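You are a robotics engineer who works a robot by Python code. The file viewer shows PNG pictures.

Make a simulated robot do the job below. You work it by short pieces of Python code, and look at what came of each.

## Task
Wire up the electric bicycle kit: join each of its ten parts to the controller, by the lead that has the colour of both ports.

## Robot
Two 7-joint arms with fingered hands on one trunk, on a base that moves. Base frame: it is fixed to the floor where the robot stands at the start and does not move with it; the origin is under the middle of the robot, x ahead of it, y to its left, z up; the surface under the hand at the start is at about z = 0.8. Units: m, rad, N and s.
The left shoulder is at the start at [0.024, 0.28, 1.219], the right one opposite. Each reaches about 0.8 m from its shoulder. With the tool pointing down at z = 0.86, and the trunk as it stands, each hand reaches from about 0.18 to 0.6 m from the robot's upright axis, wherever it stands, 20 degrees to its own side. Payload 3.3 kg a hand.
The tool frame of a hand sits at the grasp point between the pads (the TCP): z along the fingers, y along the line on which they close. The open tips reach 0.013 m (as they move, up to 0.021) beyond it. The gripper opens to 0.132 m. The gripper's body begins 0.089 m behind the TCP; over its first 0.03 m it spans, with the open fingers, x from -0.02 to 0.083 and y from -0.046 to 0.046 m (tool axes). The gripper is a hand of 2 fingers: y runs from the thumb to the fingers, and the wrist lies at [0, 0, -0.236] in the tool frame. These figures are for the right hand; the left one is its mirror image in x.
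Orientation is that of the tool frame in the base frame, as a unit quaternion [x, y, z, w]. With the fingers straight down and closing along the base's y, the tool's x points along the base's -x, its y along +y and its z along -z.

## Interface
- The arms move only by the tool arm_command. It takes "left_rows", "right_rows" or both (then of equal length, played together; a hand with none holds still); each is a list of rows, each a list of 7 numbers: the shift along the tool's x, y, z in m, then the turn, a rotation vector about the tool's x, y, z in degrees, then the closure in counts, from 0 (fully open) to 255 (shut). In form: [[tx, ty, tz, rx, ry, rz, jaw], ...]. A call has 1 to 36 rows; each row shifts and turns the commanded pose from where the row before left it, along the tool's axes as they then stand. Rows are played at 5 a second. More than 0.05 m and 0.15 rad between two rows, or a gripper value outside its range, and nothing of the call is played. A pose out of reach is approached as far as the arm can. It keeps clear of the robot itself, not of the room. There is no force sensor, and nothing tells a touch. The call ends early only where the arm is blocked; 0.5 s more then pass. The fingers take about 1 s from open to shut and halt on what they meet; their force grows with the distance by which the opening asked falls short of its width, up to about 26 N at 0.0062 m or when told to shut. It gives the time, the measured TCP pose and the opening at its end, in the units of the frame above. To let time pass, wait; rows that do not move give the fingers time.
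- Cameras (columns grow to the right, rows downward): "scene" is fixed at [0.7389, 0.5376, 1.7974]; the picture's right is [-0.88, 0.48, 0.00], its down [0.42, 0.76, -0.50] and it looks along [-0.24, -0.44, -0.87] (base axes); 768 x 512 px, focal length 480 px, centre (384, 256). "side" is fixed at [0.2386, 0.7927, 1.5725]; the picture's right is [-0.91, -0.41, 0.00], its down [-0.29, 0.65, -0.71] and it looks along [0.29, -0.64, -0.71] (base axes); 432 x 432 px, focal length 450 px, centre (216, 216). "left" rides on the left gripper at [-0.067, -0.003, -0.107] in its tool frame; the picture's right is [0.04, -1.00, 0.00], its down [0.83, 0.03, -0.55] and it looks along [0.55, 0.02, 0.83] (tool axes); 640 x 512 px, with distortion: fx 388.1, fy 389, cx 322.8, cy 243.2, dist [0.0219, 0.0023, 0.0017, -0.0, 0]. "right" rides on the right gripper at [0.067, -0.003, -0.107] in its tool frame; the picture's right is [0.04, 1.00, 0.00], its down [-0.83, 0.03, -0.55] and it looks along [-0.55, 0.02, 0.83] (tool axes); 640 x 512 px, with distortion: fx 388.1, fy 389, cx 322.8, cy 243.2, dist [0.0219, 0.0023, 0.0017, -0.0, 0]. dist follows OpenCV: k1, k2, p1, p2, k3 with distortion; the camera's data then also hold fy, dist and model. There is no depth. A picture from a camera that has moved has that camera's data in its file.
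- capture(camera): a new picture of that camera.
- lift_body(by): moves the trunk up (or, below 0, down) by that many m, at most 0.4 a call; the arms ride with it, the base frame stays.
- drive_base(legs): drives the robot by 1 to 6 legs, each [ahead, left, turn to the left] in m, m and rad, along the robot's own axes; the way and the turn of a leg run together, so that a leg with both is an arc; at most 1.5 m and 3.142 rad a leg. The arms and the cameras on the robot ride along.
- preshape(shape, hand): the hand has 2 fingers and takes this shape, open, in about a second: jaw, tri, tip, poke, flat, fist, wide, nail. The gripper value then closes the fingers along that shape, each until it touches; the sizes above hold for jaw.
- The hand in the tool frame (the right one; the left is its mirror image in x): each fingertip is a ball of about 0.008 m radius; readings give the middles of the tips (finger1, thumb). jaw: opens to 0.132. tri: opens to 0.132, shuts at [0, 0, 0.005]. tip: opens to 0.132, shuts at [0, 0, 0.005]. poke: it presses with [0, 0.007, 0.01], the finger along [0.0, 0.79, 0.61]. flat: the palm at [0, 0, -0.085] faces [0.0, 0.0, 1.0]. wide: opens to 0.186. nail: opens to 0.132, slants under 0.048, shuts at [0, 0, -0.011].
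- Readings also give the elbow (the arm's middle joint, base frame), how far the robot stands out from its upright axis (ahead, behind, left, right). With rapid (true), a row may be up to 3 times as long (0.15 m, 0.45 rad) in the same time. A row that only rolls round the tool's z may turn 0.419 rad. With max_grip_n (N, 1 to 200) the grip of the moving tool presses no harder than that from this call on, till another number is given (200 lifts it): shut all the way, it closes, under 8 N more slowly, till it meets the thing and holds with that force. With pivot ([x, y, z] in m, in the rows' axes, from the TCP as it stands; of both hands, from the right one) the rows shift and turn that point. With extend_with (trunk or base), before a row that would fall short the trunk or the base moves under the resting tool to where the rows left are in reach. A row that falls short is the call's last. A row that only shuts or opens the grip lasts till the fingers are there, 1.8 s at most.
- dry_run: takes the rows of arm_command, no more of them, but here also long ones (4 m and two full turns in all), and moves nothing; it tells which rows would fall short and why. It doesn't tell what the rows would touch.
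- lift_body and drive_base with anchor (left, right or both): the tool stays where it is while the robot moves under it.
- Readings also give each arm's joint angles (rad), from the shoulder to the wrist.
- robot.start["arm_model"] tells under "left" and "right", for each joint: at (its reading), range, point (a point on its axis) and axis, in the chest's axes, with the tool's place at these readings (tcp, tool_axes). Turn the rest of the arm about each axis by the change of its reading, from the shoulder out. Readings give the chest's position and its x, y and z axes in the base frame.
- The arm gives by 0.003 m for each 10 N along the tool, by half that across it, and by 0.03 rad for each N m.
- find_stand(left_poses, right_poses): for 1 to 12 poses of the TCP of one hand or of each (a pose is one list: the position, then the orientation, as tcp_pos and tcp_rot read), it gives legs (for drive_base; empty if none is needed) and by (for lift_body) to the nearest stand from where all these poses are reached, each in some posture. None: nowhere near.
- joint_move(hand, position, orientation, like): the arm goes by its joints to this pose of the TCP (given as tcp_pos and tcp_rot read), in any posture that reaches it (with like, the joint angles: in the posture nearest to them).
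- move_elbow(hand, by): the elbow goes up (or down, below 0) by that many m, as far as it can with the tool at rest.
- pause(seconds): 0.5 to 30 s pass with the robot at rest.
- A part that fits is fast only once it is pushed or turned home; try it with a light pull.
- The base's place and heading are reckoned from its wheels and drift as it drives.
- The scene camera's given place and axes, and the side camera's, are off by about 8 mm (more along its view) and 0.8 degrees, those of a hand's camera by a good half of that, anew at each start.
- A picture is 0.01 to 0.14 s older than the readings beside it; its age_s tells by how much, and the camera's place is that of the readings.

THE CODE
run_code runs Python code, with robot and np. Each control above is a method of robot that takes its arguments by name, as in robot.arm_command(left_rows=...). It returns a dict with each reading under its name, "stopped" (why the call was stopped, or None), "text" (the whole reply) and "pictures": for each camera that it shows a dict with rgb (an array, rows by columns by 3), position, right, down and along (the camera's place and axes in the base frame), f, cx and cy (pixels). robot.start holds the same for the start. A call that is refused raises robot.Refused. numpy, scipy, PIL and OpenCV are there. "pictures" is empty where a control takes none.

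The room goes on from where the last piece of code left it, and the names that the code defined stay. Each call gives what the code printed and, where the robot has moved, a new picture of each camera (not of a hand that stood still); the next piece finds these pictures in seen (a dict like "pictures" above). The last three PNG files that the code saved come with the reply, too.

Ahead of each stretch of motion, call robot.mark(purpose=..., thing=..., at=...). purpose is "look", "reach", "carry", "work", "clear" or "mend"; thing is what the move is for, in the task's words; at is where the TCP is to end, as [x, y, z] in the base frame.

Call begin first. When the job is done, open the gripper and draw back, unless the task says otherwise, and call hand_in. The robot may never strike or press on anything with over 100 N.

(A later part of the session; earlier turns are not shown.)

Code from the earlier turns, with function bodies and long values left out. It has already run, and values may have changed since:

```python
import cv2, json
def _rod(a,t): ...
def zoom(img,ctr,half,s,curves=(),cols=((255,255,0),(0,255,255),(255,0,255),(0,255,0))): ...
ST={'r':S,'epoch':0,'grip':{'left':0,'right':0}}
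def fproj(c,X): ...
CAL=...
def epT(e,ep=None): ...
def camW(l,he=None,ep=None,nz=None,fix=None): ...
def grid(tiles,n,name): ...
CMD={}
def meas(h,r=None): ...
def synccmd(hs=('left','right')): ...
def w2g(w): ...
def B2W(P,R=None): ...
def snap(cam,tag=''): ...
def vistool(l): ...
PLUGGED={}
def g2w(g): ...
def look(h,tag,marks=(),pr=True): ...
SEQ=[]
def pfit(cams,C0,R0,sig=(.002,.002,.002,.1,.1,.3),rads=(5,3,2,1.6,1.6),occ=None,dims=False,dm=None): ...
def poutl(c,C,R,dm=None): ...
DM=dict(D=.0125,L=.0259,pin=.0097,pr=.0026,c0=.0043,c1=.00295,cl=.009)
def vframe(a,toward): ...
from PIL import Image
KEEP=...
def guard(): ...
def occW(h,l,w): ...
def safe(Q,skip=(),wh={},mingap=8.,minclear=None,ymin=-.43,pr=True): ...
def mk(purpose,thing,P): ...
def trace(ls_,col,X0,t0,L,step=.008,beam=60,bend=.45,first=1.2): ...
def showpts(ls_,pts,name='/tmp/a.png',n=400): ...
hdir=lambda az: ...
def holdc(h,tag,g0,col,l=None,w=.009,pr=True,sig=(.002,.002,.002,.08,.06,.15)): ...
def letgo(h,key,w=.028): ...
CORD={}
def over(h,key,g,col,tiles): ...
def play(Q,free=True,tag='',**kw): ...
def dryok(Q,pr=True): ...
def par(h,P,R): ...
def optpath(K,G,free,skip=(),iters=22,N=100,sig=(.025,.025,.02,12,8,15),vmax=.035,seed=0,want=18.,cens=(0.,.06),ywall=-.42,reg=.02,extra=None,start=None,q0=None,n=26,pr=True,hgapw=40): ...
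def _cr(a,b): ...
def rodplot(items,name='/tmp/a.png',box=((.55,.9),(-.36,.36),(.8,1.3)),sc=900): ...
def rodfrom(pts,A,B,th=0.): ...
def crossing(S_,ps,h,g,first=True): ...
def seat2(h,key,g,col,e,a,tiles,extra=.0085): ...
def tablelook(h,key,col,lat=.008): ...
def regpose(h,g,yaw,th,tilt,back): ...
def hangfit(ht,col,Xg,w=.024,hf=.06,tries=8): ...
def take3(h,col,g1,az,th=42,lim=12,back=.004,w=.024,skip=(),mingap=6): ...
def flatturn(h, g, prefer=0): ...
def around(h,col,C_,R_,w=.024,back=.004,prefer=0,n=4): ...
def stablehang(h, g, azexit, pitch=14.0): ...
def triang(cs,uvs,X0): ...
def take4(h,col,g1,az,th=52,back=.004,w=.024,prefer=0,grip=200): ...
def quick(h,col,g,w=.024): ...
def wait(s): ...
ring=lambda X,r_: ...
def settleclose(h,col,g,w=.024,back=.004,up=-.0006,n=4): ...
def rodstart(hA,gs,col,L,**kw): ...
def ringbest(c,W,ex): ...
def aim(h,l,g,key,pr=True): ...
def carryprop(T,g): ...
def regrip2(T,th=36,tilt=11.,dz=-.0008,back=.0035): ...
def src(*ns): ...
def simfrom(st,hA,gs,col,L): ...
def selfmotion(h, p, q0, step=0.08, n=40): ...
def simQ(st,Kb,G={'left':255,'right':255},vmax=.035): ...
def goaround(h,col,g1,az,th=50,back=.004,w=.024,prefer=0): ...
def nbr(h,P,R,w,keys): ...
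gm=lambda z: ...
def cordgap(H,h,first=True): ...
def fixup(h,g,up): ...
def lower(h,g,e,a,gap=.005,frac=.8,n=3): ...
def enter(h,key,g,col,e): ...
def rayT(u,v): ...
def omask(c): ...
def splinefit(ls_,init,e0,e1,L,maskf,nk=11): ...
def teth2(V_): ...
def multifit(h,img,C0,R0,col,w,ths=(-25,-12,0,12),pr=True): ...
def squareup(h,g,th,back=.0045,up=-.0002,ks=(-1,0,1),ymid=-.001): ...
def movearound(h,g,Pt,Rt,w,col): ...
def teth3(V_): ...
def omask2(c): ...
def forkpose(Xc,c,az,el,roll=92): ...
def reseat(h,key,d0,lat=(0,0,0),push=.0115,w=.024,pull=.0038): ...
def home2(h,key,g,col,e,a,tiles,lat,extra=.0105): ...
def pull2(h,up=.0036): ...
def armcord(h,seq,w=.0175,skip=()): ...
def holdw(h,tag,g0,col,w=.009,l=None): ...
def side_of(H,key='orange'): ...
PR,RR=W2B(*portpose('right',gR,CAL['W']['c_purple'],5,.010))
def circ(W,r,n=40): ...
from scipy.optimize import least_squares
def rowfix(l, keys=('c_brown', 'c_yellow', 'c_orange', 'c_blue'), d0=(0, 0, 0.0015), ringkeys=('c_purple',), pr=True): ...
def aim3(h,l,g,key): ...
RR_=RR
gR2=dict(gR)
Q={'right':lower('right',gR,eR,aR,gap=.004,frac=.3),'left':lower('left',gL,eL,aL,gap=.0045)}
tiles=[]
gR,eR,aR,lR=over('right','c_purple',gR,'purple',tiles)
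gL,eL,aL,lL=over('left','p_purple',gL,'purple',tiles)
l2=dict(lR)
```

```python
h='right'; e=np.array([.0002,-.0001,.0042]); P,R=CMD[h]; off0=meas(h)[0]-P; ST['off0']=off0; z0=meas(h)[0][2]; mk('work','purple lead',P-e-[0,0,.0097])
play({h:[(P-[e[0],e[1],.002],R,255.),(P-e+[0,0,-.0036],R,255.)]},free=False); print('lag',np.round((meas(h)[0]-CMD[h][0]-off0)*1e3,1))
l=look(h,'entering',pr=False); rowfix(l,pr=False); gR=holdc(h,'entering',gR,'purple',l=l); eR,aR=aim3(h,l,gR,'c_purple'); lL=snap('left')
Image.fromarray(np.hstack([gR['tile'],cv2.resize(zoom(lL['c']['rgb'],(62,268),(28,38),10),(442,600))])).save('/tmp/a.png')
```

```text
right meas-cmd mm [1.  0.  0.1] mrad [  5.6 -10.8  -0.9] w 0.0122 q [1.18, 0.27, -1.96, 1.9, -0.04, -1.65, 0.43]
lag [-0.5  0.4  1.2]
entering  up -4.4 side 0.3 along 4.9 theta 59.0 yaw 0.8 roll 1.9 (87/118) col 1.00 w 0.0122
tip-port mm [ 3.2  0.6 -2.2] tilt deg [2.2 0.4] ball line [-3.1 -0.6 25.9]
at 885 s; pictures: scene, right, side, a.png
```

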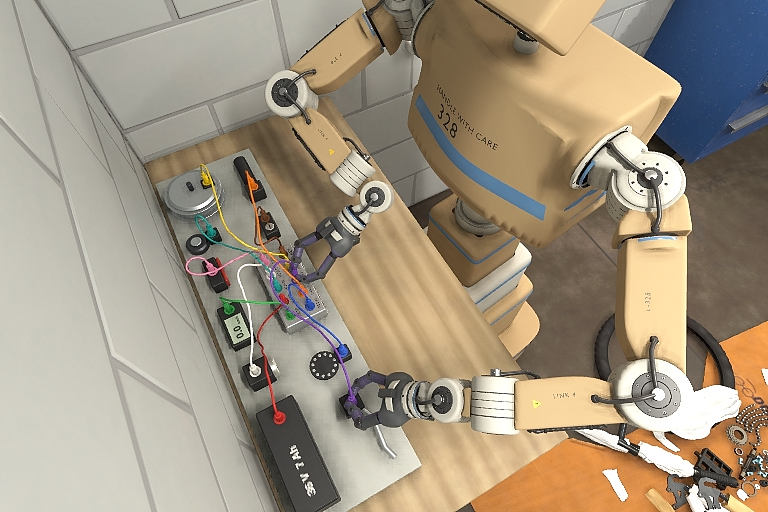

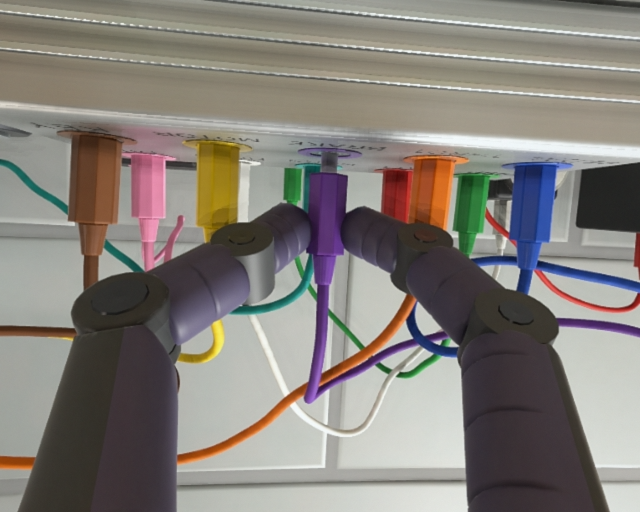

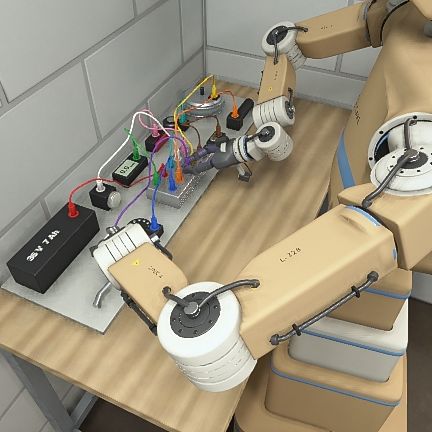

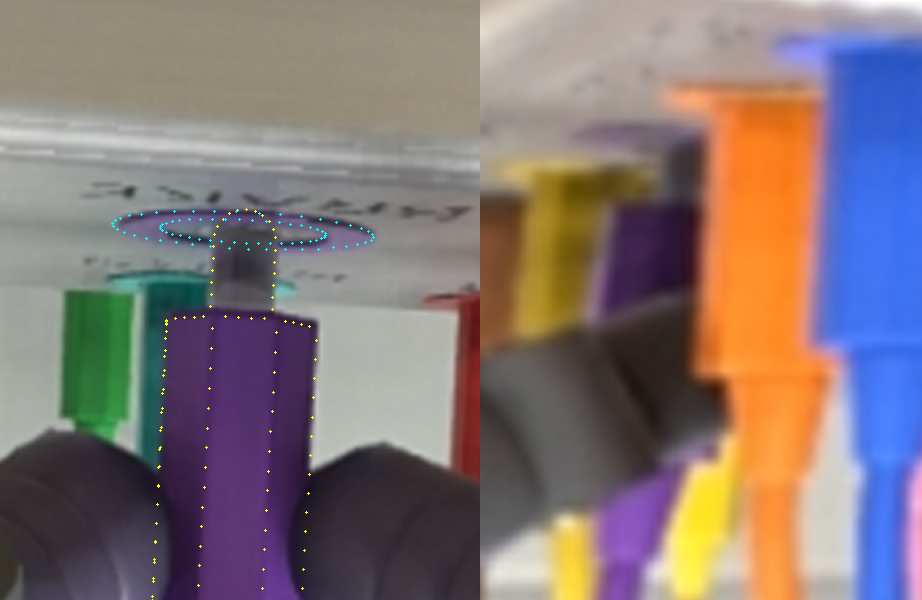

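```python
P,R=CMD[h]; play({h:[(P+[.002,.0003,-.0008],R,255.),(P+[.0032,.0005,-.003],R,255.)]},free=False); print('lag',np.round((meas(h)[0]-CMD[h][0]-off0)*1e3,1))
l=look(h,'probe',pr=False); rowfix(l,pr=False); gR=holdc(h,'probe',gR,'purple',l=l); eR,aR=aim3(h,l,gR,'c_purple'); lL=snap('left'); print(ST['r']['right_fingertips'])
Image.fromarray(np.hstack([gR['tile'],cv2.resize(zoom(lL['c']['rgb'],(62,268),(28,38),10),(442,600))])).save('/tmp/a.png')
```

```text
right meas-cmd mm [-0.4 -0.3  1.4] mrad [  3.8 -10.9  -1.9] w 0.0122 q [1.18, 0.27, -1.95, 1.88, -0.05, -1.64, 0.43]
lag [-1.9  0.1  2.5]
probe     up -2.1 side 0.4 along 4.5 theta 59.3 yaw -0.9 roll 1.4 (76/115) col 0.89 w 0.0122
tip-port mm [ 4.3  0.7 -3.2] tilt deg [ 2.  -1.4] ball line [ 0.7  0.6 24.8]
[[-0.0006, 0.0113, 0.0039], [-0.0005, -0.0113, 0.0031]]
at 886 s; pictures: scene, right, side, a.png
```

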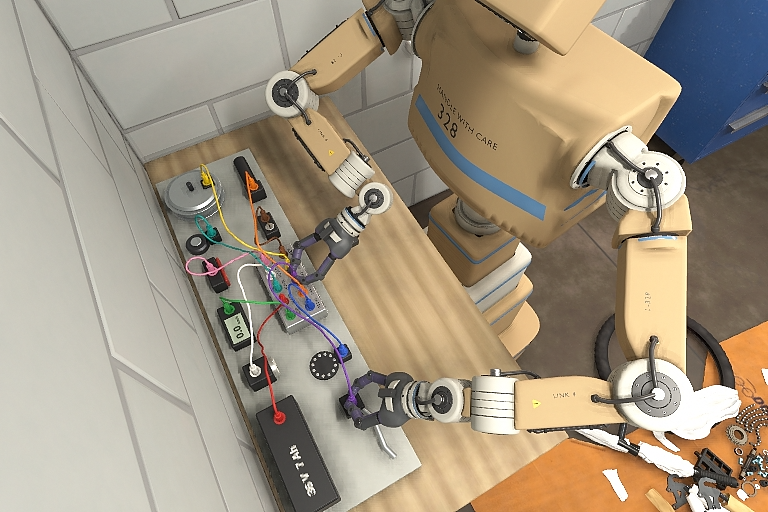

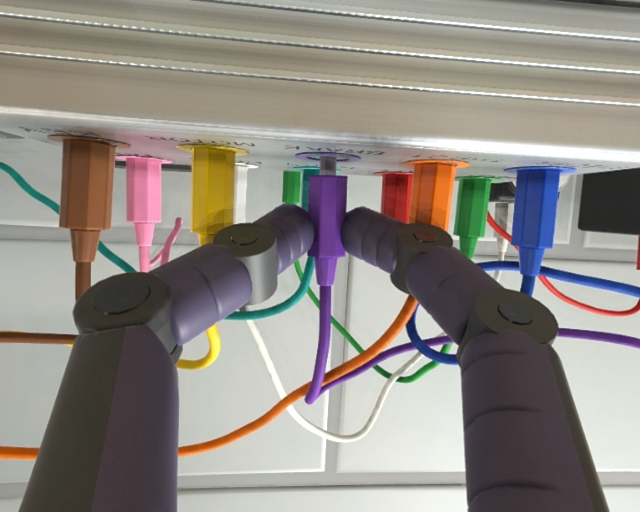

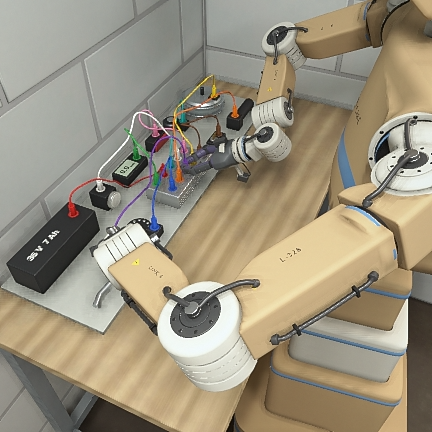

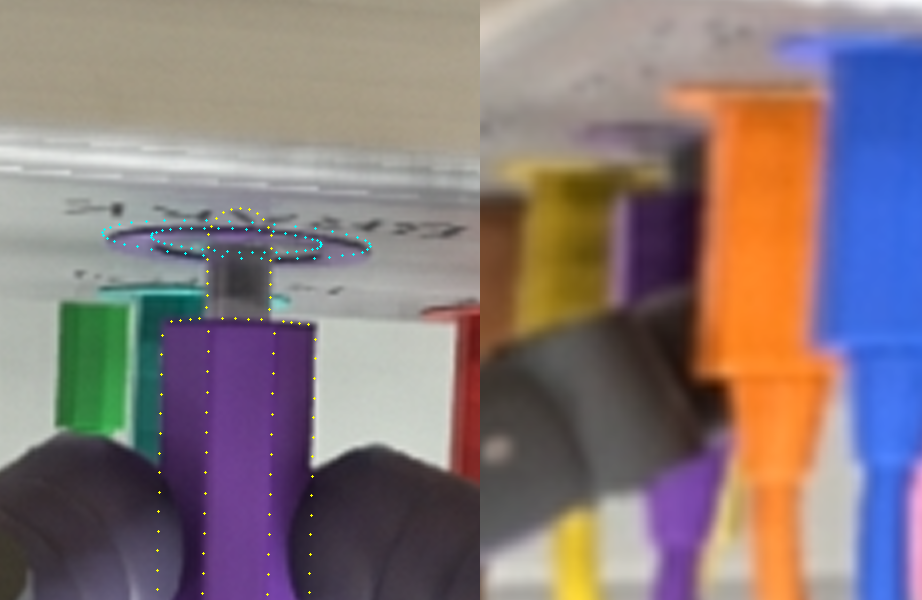

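```python
P,R=CMD[h]; z1=meas(h)[0][2]; lat=np.array([0.,-.0008,0]); gi=gR
play({h:[(P+lat*u-[0,0,.0138*u],R,255.) for u in(.33,.67,1)]},free=False,max_grip_n=200)
lh=look(h,'home',pr=False); lag=meas(h)[0]-CMD[h][0]-off0; print('lag',np.round(lag*1e3,1),'moved %.1f'%((meas(h)[0][2]-z1)*1e3),ST['r']['right_fingertips']); ST['home']=dict(lh=lh,lag=lag,off0=off0,gi=gi); lL=snap('left')
Image.fromarray(np.hstack([gm(zoom(lh['c']['rgb'],(328,210),(48,60),5)),cv2.resize(zoom(lL['c']['rgb'],(62,268),(28,38),10),(442,600))])).save('/tmp/a.png')
```

```text
right meas-cmd mm [ 1.  -0.2  8.4] mrad [ 7.5 -8.  -4.3] w 0.0126 q [1.17, 0.26, -1.97, 1.85, -0.04, -1.63, 0.45]
lag [-0.5  0.2  9.5] moved -6.8 [[0.0002, 0.0107, 0.0041], [-0.0005, -0.0113, 0.0031]]
at 887 s; pictures: scene, right, side, a.png
```

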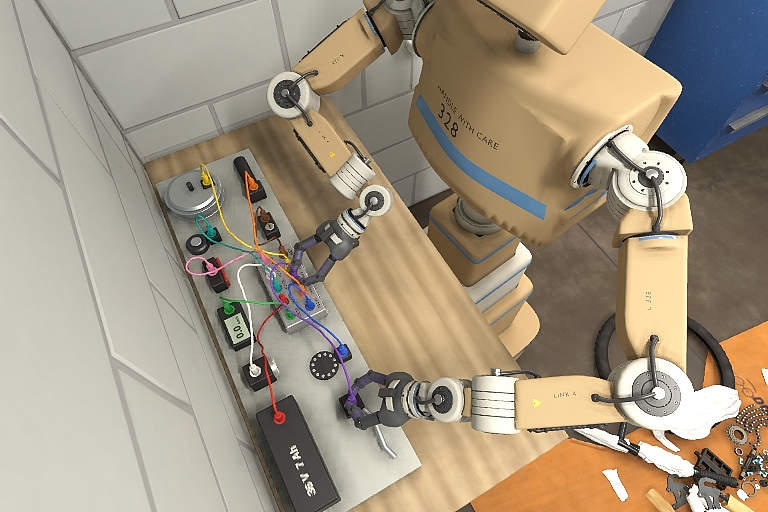

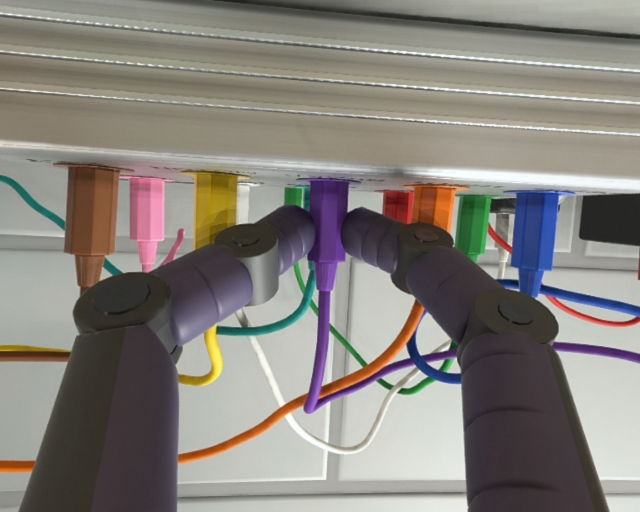

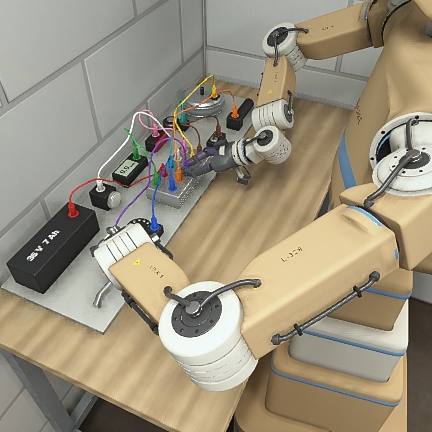

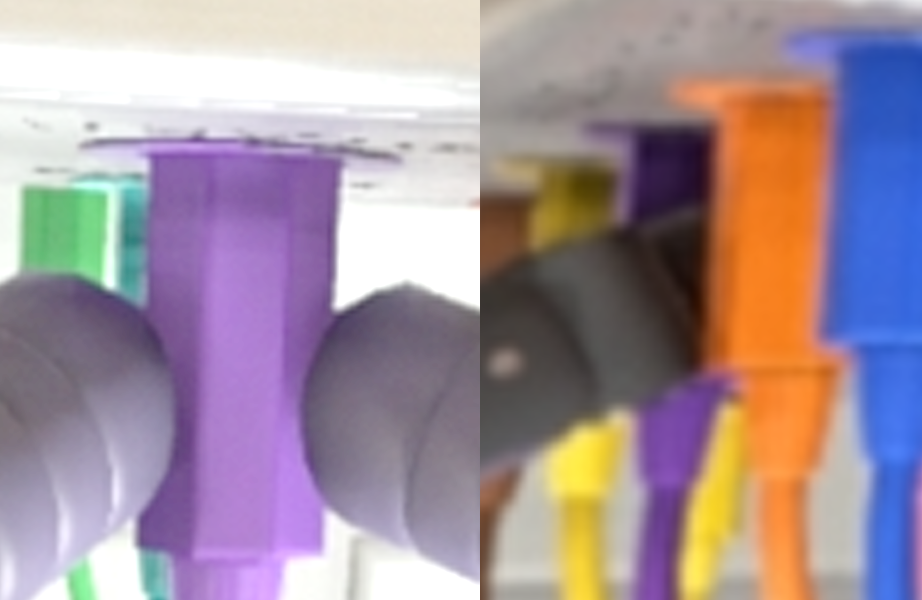

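```python
d,pl=pull2('right',.003); lp=snap('right'); Image.fromarray(np.vstack([gm(zoom(i_['c']['rgb'],(328,178),(150,16),4)) for i_ in (ST['home']['lh'],lp)]+[np.pad(gm(zoom(lp['c']['rgb'],(328,178),(50,14),12)),((0,0),(0,0),(0,0)))])).save('/tmp/a.png')
```

```text
right meas-cmd mm [ 0.4 -0.3 -2.6] mrad [ 1.6  0.7 -2.9] w 0.0125 q [1.17, 0.27, -1.95, 1.87, -0.05, -1.64, 0.43]
pull [-1.1  0.1 -1.5]
plug rose 1.07 mm against its ring [[-8.75, -8.25], [0.0, -5.0]] match 0.99 0.99
at 887 s; pictures: scene, side, a.png
```

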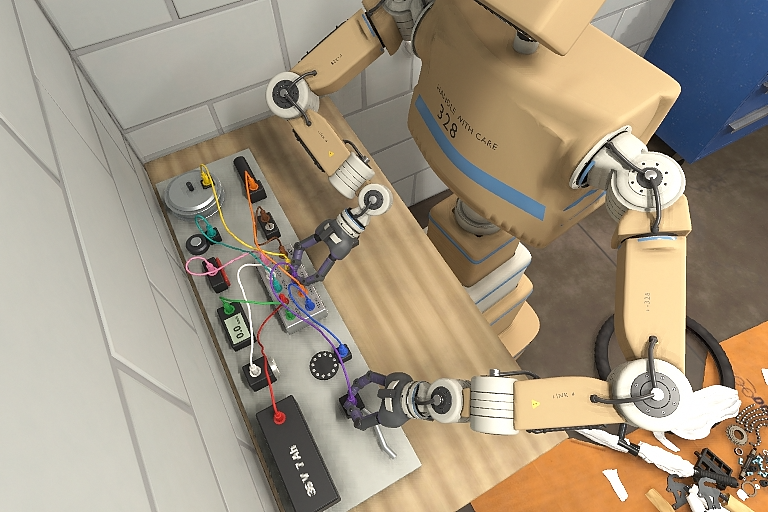

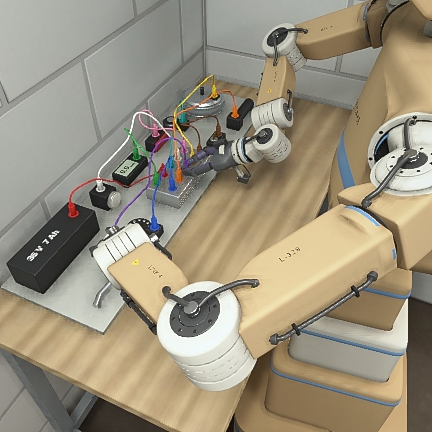

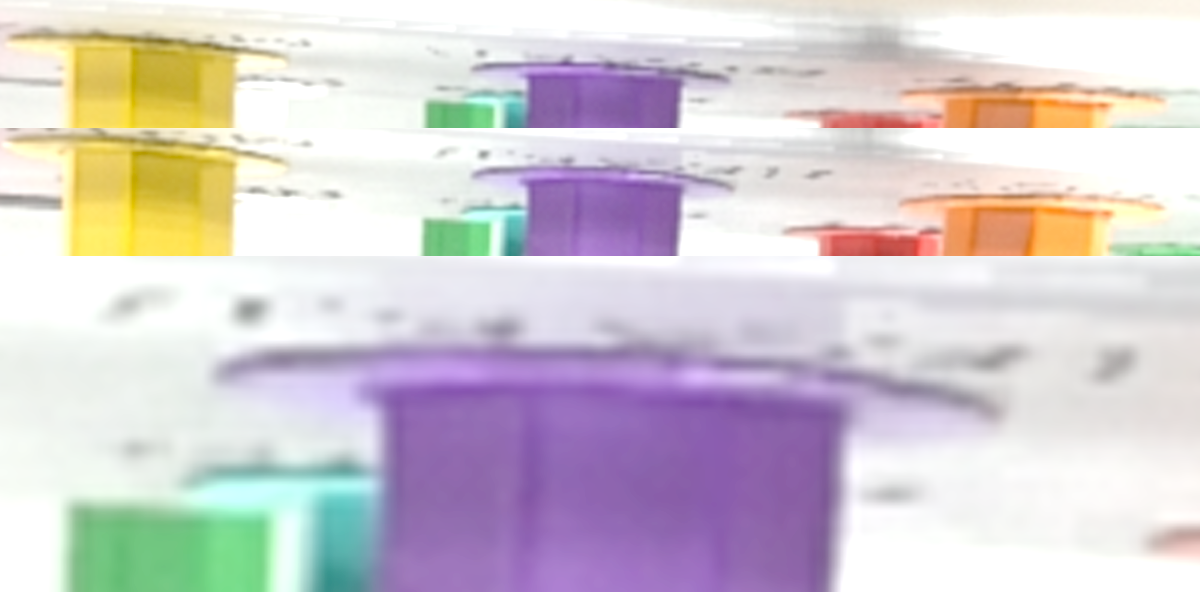

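```python
mk('clear','purple lead',CMD['right'][0]); P,R=CMD['right']; P=P-[0,0,.003]; play({'right':[(P,R,255.),(P,R,w2g(.019))]},free=False); PLUGGED['c_purple']=1; synccmd(('right',))
tiles=[]; gL,eL,aL,lL=over('left','p_purple',gL,'purple',tiles); gL=fixup('left',gL,.0005); eL,aL=aim('left',lL,gL,'p_purple'); SEQ.clear(); ST['off0']=meas('left')[0]-CMD['left'][0]
gL,eL,aL=enter('left','p_purple',gL,'purple',eL); Image.fromarray(gL['tile']).save('/tmp/a.png'); Image.fromarray(snap('right')['c']['rgb']).save('/tmp/b.png')
```

```text
right meas-cmd mm [0.9 0.  0.8] mrad [ 2.1 -3.8 -7.4] w 0.0175 q [1.17, 0.27, -1.95, 1.87, -0.05, -1.63, 0.44]
over      up 0.2 side -0.8 along 3.8 theta 47.0 yaw -1.2 roll 0.0 (92/111) col 1.00 w 0.0128
tip-port mm [-0.1  0.3  4.5] tilt deg [ 0.1 -0. ] ring 88 [ 0.4 -0.4 -0.3] marks ['p_purple']
tip-port mm [-0.3  0.4  4.6] tilt deg [ 0.1 -0. ] ring 88 [ 0.4 -0.4 -0.3] marks ['p_purple']
left meas-cmd mm [0.1 1.  3. ] mrad [-0.2 -3.   4.1] w 0.0128 q [1.18, 0.86, -1.51, 1.61, -0.51, -0.06, -0.3]
lag [-0.4  1.   2.3]
entering  up 1.1 side -0.7 along 3.2 theta 48.7 yaw -1.3 roll 0.3 (68/119) col 0.99 w 0.0128
tip-port mm [ 0.2  0.  -1.8] tilt deg [-0.9  1.2] ring 77 [ 0.2 -0.2 -0.1] marks ['p_purple']
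ball line [ 0.8 -1.  24.1]
at 889 s; pictures: scene, right, left, side, a.png, b.png
```

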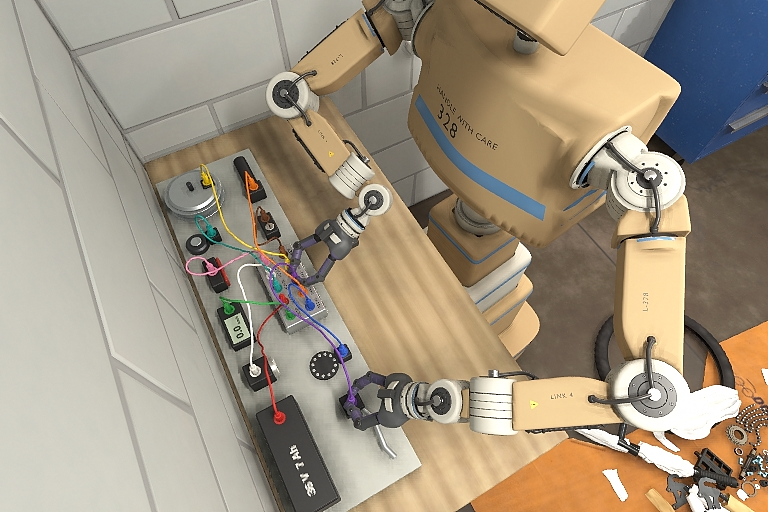

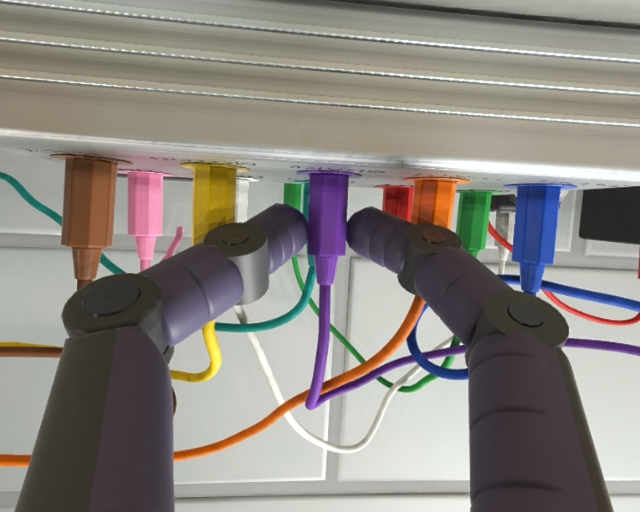

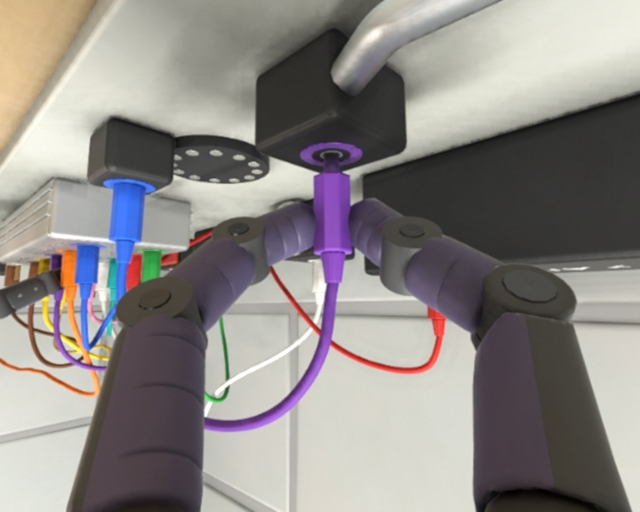

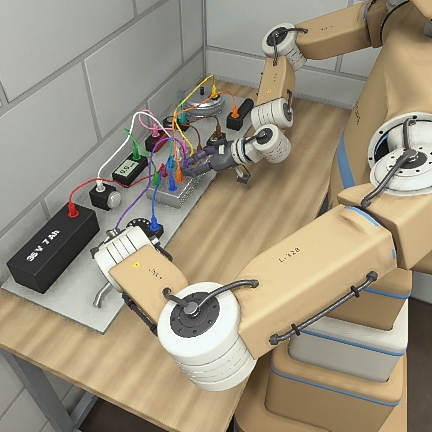

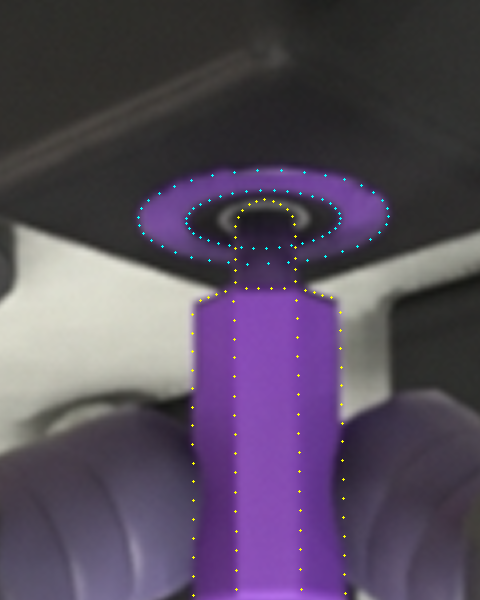

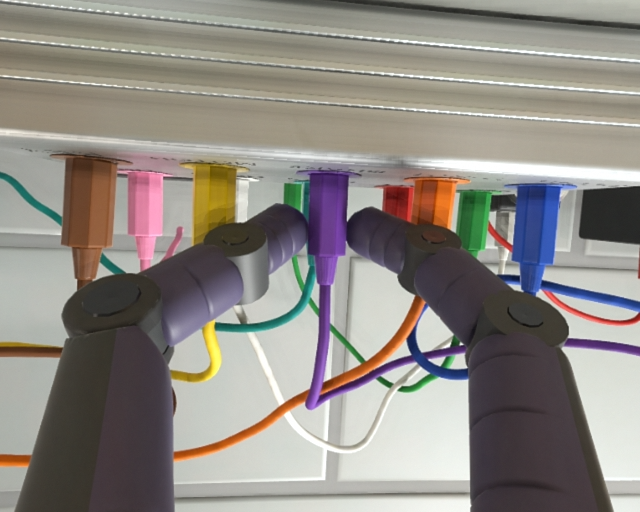

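```python
tiles=[]; gL2,e_,a_,ok=home2('left','p_purple',gL,'purple',eL,aL,tiles,[-.0005,.0002,0],extra=.0095); print(ok); grid([cv2.resize(t,(480,600)) for t in tiles],3,'/tmp/b.png')
if ok: d,pl=pull2('left',.004)
```

```text
left meas-cmd mm [0.6 1.2 4.4] mrad [-1.5 -3.4  1. ] w 0.0128 q [1.17, 0.86, -1.51, 1.6, -0.5, -0.05, -0.3]
probe     up 0.4 side -0.7 along 2.8 theta 44.1 yaw -1.3 roll 0.2 (77/113) col 1.00 w 0.0128
tip-port mm [ 1.7 -1.4 -3.3] tilt deg [ 2.5 -2. ] ring 59 [-1.   0.5 -1.6] marks []
probe lag [0.2 1.2 3.7] moved -2.6
left meas-cmd mm [ 2.8 -0.8 10.1] mrad [ -6.1 -13.2   3. ] w 0.013 q [1.15, 0.85, -1.51, 1.57, -0.47, -0.05, -0.33]
home      up 0.1 side -0.3 along 1.6 theta 47.8 yaw -1.1 roll 0.5 (67/90) col 0.92 w 0.013
lag [ 2.3 -0.8  9.3] depth by arm -12.2
True
left meas-cmd mm [-0.3  0.2 -1.9] mrad [3.1 0.5 4.9] w 0.0127 q [1.16, 0.85, -1.51, 1.59, -0.5, -0.05, -0.31]
pull [-0.7  0.2 -2.7]
plug rose 1.90 mm against its ring [[1.75, -4.75], [-0.25, 1.0]] match 0.97 0.83
at 891 s; pictures: scene, left, side, b.png, a.png
```

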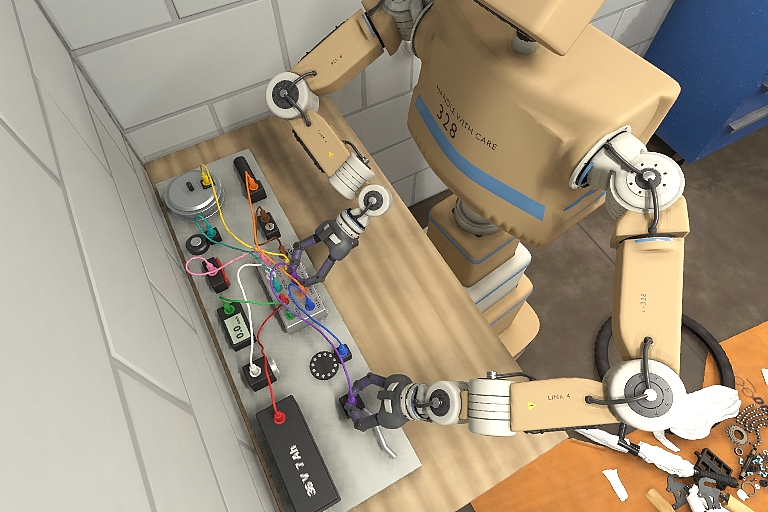

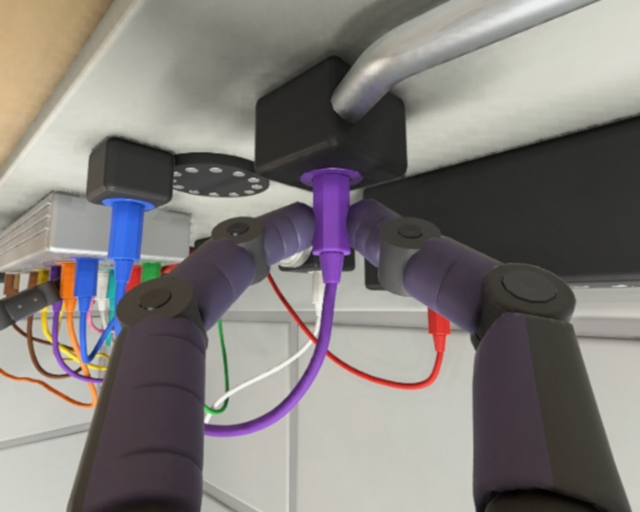

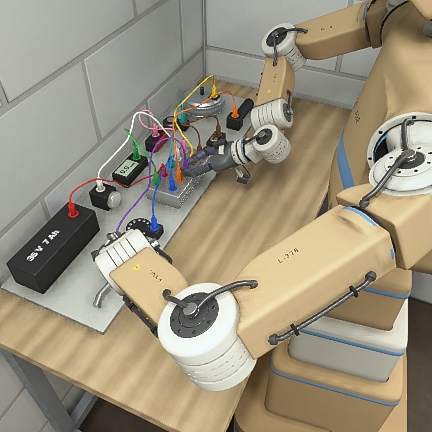

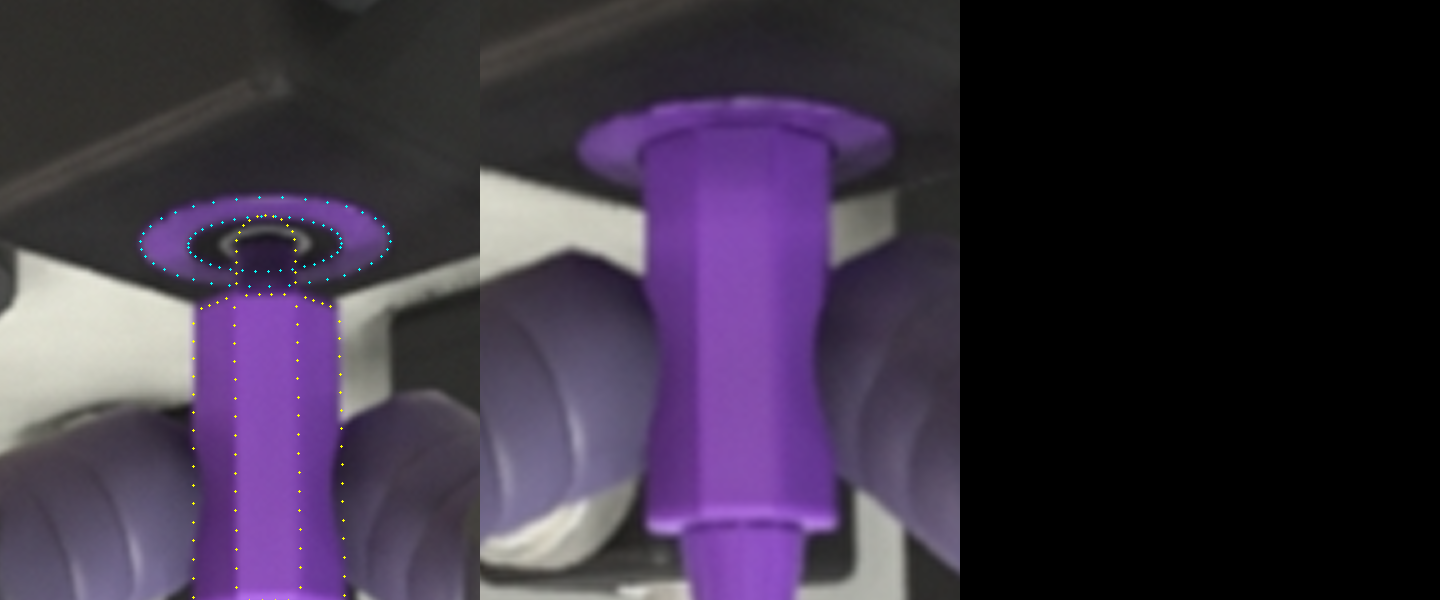

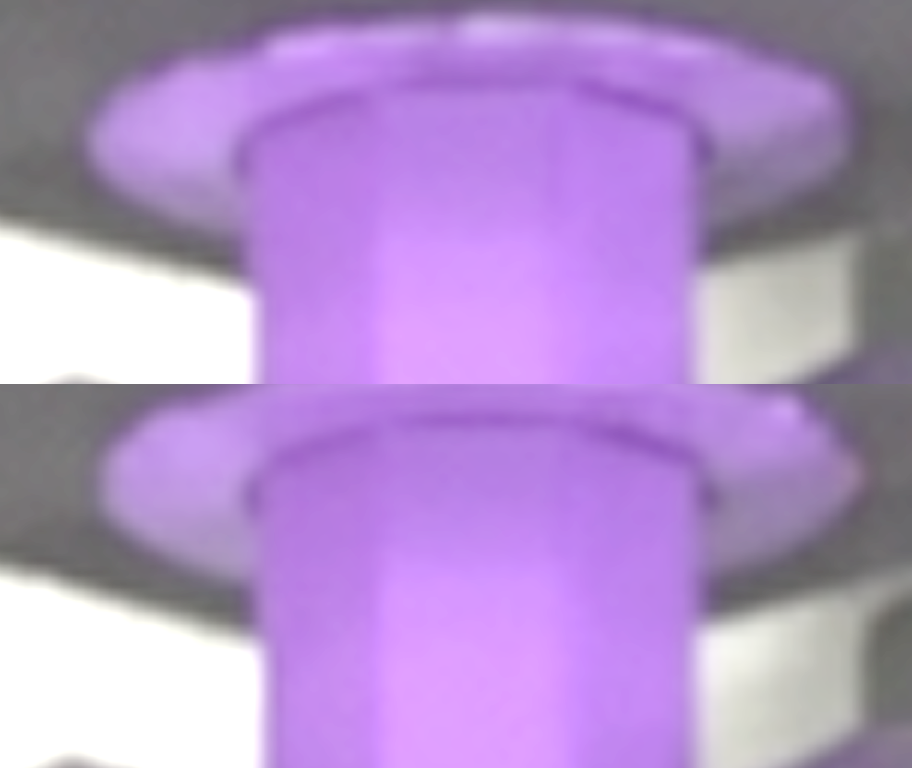

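```python
mk('clear','purple lead',CMD['left'][0]); letgo('left','p_purple',.028); lL=look('left','free',pr=False); lR=look('right','free',pr=False)
Image.fromarray(np.hstack([gm(zoom(lL['c']['rgb'],(329,180),(40,22),8)),gm(zoom(lR['c']['rgb'],(329,176),(40,22),8))])).save('/tmp/a.png')
ls=[snap('scene'),snap('side'),lL,lR]
pp=trace(ls,'purple',CAL['W']['c_purple']+[0,0,.034],[0,0,1.],.45,first=.4); j=np.linalg.norm(pp-(CAL['W']['p_purple']+[0,0,.034]),axis=1); print(j.min(),j.argmin()); CORD['purple']=pp[:j.argmin()+1]
po=trace(ls,'orange',CAL['W']['c_orange']+[0,0,.034],[0,0,1.],.45,first=.4); j=np.linalg.norm(po-(CAL['W']['p_orange']+[0,0,.034]),axis=1); print(j.min(),j.argmin()); po=po[:j.argmin()+1]
showpts(ls,np.vstack([CORD['purple'],po]),'/tmp/b.png'); print(np.round(po[::4],3).tolist()); print({k:np.round(v,3).tolist() for k,v in CAL['W'].items()})
```

```text
left meas-cmd mm [-0.8  0.3  1. ] mrad [-0.3 -1.   5.5] w 0.0282 q [1.16, 0.85, -1.51, 1.59, -0.5, -0.06, -0.32]
0.003200889333893306 52
0.004806855087747025 52
[[0.671, 0.063, 0.886], [0.681, 0.054, 0.914], [0.694, 0.034, 0.935], [0.703, 0.011, 0.955], [0.714, -0.012, 0.973], [0.71, -0.043, 0.974], [0.699, -0.072, 0.967], [0.692, -0.103, 0.962], [0.687, -0.134, 0.961], [0.68, -0.165, 0.961], [0.676, -0.196, 0.955], [0.668, -0.223, 0.94], [0.66, -0.242, 0.916], [0.655, -0.256, 0.888]]
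{'c_brown': [0.671, -0.045, 0.852], 'c_yellow': [0.671, -0.009, 0.852], 'c_purple': [0.671, 0.027, 0.852], 'c_orange': [0.671, 0.063, 0.852], 'c_blue': [0.671, 0.099, 0.852], 'c_pink': [0.715, -0.045, 0.852], 'c_white': [0.715, -0.008, 0.852], 'c_teal': [0.715, 0.027, 0.852], 'c_red': [0.715, 0.063, 0.852], 'c_green': [0.715, 0.099, 0.852], 'p_yellow': [0.753, -0.318, 0.862], 'p_orange': [0.659, -0.258, 0.852], 'p_brown': [0.668, -0.163, 0.844], 'p_teal': [0.794, -0.188, 0.838], 'p_pink': [0.824, -0.083, 0.848], 'p_green': [0.824, 0.018, 0.84], 'p_white': [0.823, 0.177, 0.858], 'p_red': [0.814, 0.288, 0.877], 'p_blue': [0.654, 0.218, 0.838], 'p_purple': [0.684, 0.318, 0.842]}
at 892 s; pictures: scene, left, side, a.png, b.png
```

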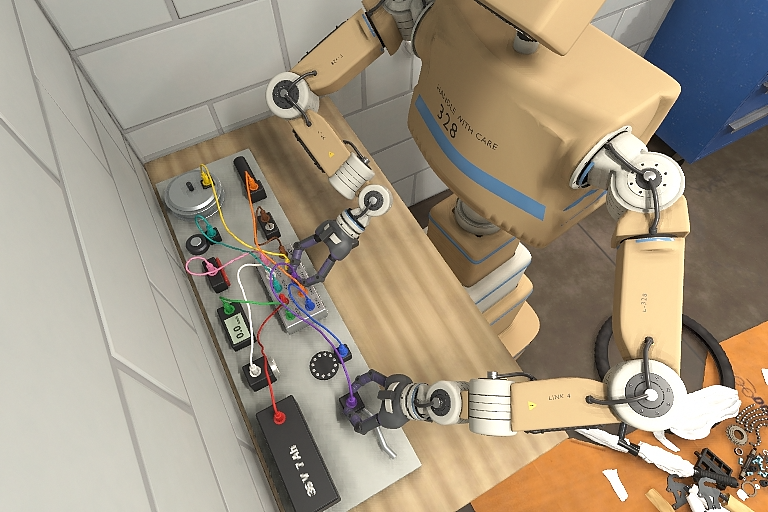

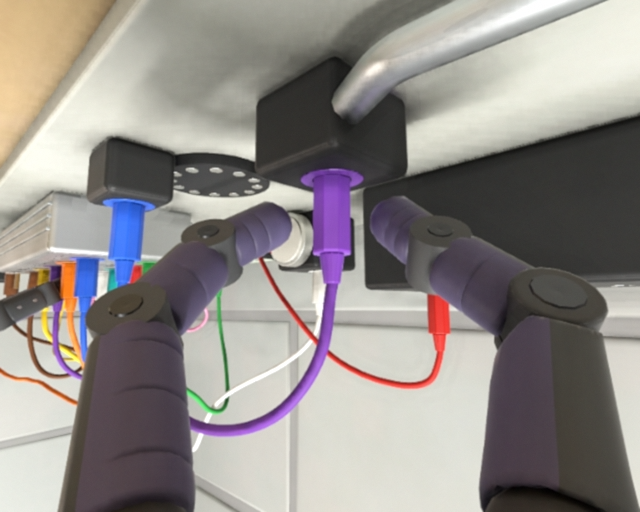

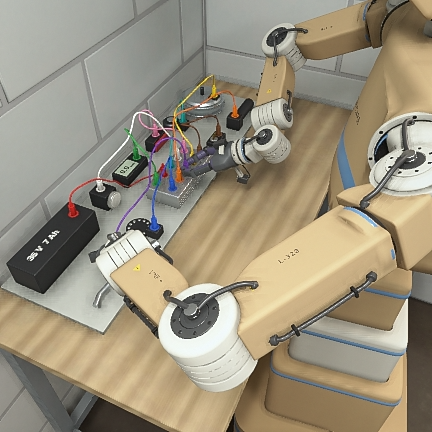

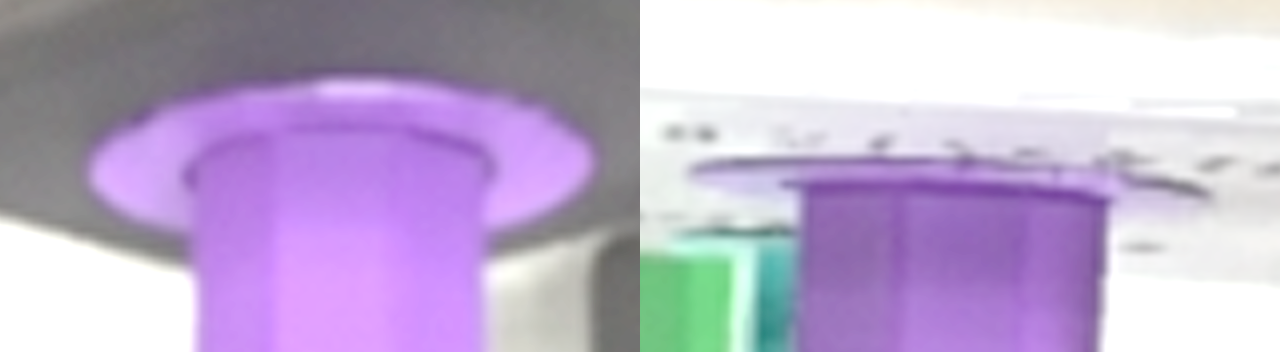

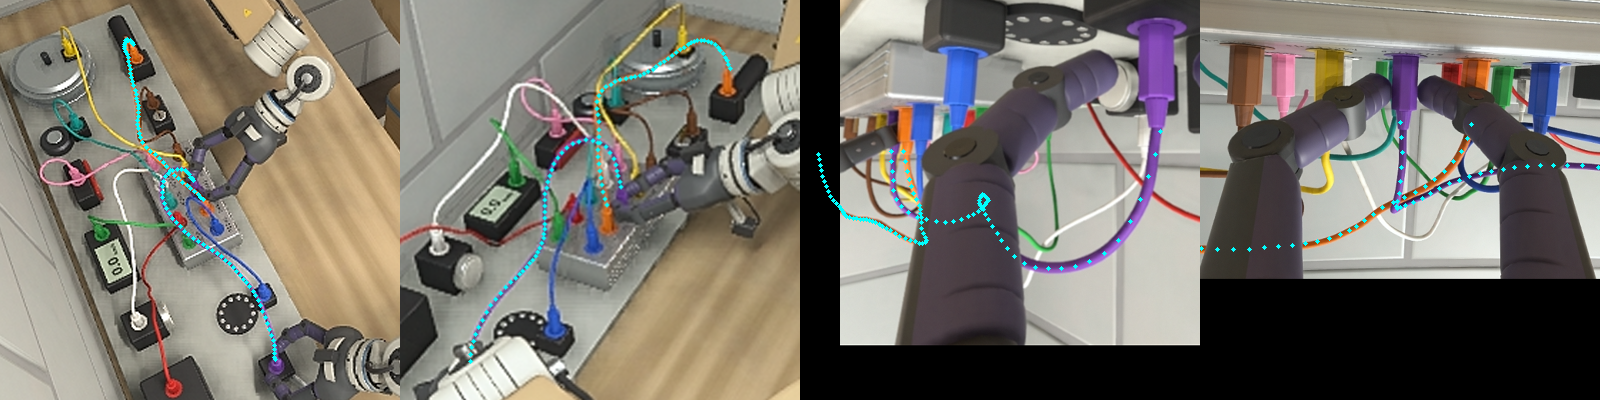

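```python
CORD['orange']=po; synccmd(); p0R=par('right',*CMD['right']); p0L=par('left',*CMD['left'])
KR=np.array([p0R+np.r_[-hdir(p0R[3])*.016+[0,0,.002],0,0,0],p0R+np.r_[-hdir(p0R[3])*.05+[0,0,.010],-1,2,0],[.585,-.025,.90,-3,36,180],[.565,-.095,.915,-10,42,180]])
KL=np.array([p0L+np.r_[-hdir(p0L[3])*.016+[0,0,.003],0,0,0],p0L+np.r_[-hdir(p0L[3])*.045+[0,0,.016],1,0,0],[.605,.35,.91,-36,43,180],[.565,.32,.94,-28,44,180]])
Q,Kb=optpath({'left':KL,'right':KR},{'left':[w2g(.028),w2g(.03),w2g(.08),0.],'right':[w2g(.019),w2g(.019),w2g(.06),0.]},{},vmax=.022)
print(len(Q['right']),[nbr('right',*B2W(p,r_),g2w(g_),['c_orange','c_yellow','c_purple'])[0] for p,r_,g_ in Q['right'][:7]],[nbr('left',*B2W(p,r_),g2w(g_),['p_purple'])[0] for p,r_,g_ in Q['left'][:6]])
print([round(float(np.linalg.norm(a[0]-b[0]))*1e3) for a,b in zip([CMD['right']]+Q['right'],Q['right'])],dryok(Q),safe(Q,skip=('c_purple',),minclear=0))
```

```text
left end q [1.13, 1.15, -1.34, 2.35, -0.75, -0.58, 0.2] elbow [0.28, 0.61, 1.16] min y 0.564 margin 0.24
   clearance 4.4 (mid 13.2) body 0.152
right end q [0.88, 0.56, -1.62, 2.43, 0.05, -2.01, 0.21] elbow [0.47, -0.32, 1.05] min y -0.322 margin 0.00
   clearance 0.9 (mid 10.6) body -0.001
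   gap 220 {'leftlen': 0.8, 'leftlim': 0.1, 'leftclr': 0.2, 'rightlen': 1.0, 'rightlim': 141.5, 'rightclr': 0.9, 'rightbody': 3.5, 't': 0.9}
cost 148.8 -> 148.8 0 s
left [[0.67, 0.328, 0.864, -43.0, 43.0, 178.0], [0.648, 0.348, 0.877, -42.0, 43.0, 178.0], [0.605, 0.35, 0.91, -36.0, 43.0, 180.0], [0.565, 0.32, 0.94, -28.0, 44.0, 180.0]]
right [[0.652, 0.027, 0.873, 5.0, 29.0, 181.0], [0.618, 0.024, 0.881, 4.0, 31.0, 181.0], [0.585, -0.025, 0.9, -3.0, 36.0, 180.0], [0.565, -0.095, 0.915, -10.0, 42.0, 180.0]]
11 [2.8, 11.9, 27.7, 41.9, 54.2, 62.9, 70.9] [6.1, 15.0, 29.0, 41.7, 55.4, 69.0]
right hand would fall short: row 8, 9 (row 8: joint 6 at its end (1 is at the shoulder); short by 0.021 m and 0.052 rad; the last pose is in reach with the trunk moved by 0.05 m; with extend_with the robot looks for a place from which the rows are in reach)
left n11 margin 0.16(q4) end [1.2, 1.16, -1.42, 2.35, -0.71, -0.57, 0.2] elbow y 0.57..0.61 z>1.13 clear ((5.8, 'p_purple', 'tball'), 0)
right n11 margin 0.00(q6) end [0.93, 0.56, -1.69, 2.43, 0.11, -2.01, 0.21] elbow y -0.32..-0.23 z>1.05 clear ((4.0, 'c_yellow', 'tdist'), 0)
arm gap 0.266 hand gap ((218.6, 'fknuck', 'fmid'), 0)
UNSAFE ['right reach', 'right joint limit']
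[8, 16, 20, 20, 20, 20, 20, 20, 20, 16, 8] False False
at 892 s; pictures: scene, side
```

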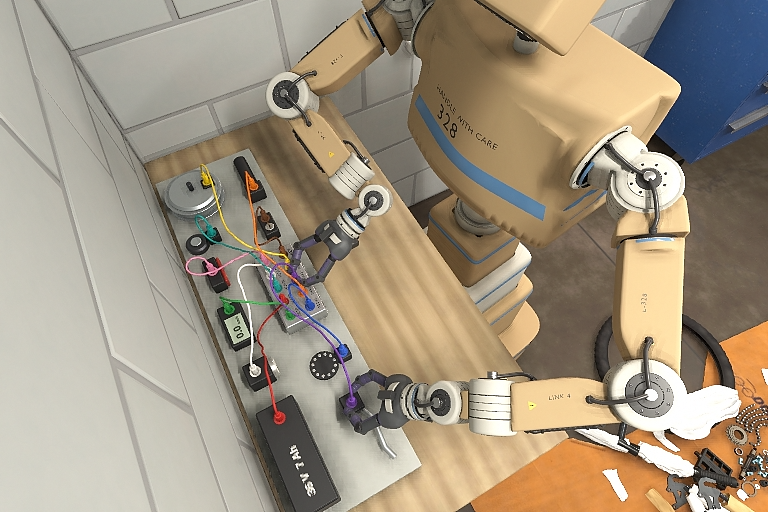

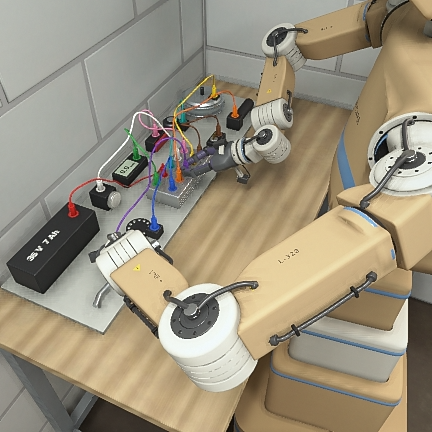

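```python
KR=np.array([p0R+np.r_[-hdir(p0R[3])*.016+[0,0,.002],0,0,0],p0R+np.r_[-hdir(p0R[3])*.048+[0,0,.008],1,2,0],[.595,-.035,.895,8,35,180],[.582,-.14,.915,7,41,180]])
KL[2:]=[[.61,.355,.91,-37,43,180],[.58,.34,.945,-31,45,180]]
Q,Kb=optpath({'left':KL,'right':KR},{'left':[w2g(.028),w2g(.03),w2g(.08),0.],'right':[w2g(.019),w2g(.019),w2g(.05),0.]},{'right':[(2,(.005,.008,.006,3,3,3)),(3,(.003,.006,.004,2,2,3))]},iters=8,vmax=.022,reg=.15)
print(len(Q['right']),[nbr('right',*B2W(p,r_),g2w(g_),['c_orange','c_yellow','c_purple','c_brown','p_brown'])[0] for p,r_,g_ in Q['right']])
ok=dryok(Q) and safe(Q,skip=('c_purple',),minclear=0); print(ok)
```

```text
left end q [1.16, 1.18, -1.31, 2.25, -0.76, -0.41, 0.11] elbow [0.27, 0.61, 1.17] min y 0.564 margin 0.34
   clearance 4.6 (mid 16.8) body 0.186
right end q [1.12, 0.9, -1.86, 2.51, -0.21, -1.64, 0.43] elbow [0.46, -0.4, 1.12] min y -0.402 margin 0.08
   clearance 1.1 (mid 11.6) body 0.015
   gap 220 {'leftlen': 0.7, 'rightlen': 1.0, 'rightlim': 5.2, 'rightclr': 0.5, 't': 1.0}
cost 38.3 -> 11.3 10 s
left [[0.67, 0.328, 0.864, -43.0, 43.0, 178.0], [0.648, 0.348, 0.877, -42.0, 43.0, 178.0], [0.61, 0.355, 0.91, -37.0, 43.0, 180.0], [0.58, 0.34, 0.945, -31.0, 45.0, 180.0]]
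right [[0.652, 0.027, 0.873, 5.0, 29.0, 181.0], [0.62, 0.024, 0.879, 6.0, 31.0, 181.0], [0.602, -0.027, 0.882, 8.0, 36.0, 180.0], [0.587, -0.132, 0.907, 5.0, 39.0, 180.0]]
12 [2.9, 12.7, 28.9, 35.9, 42.6, 45.9, 58.3, 63.5, 57.5, 58.6, 67.9, 74.5]
left n12 margin 0.26(q4) end [1.23, 1.19, -1.4, 2.25, -0.73, -0.4, 0.12] elbow y 0.57..0.61 z>1.13 clear ((5.9, 'p_purple', 'tball'), 0)
right n12 margin 0.00(q4) end [1.21, 0.87, -1.98, 2.51, -0.15, -1.64, 0.44] elbow y -0.40..-0.23 z>1.08 clear ((4.2, 'c_yellow', 'tdist'), 0)
arm gap 0.266 hand gap ((218.9, 'fknuck', 'fmid'), 0)
UNSAFE ['right joint limit']
False
at 892 s; pictures: scene, side
```

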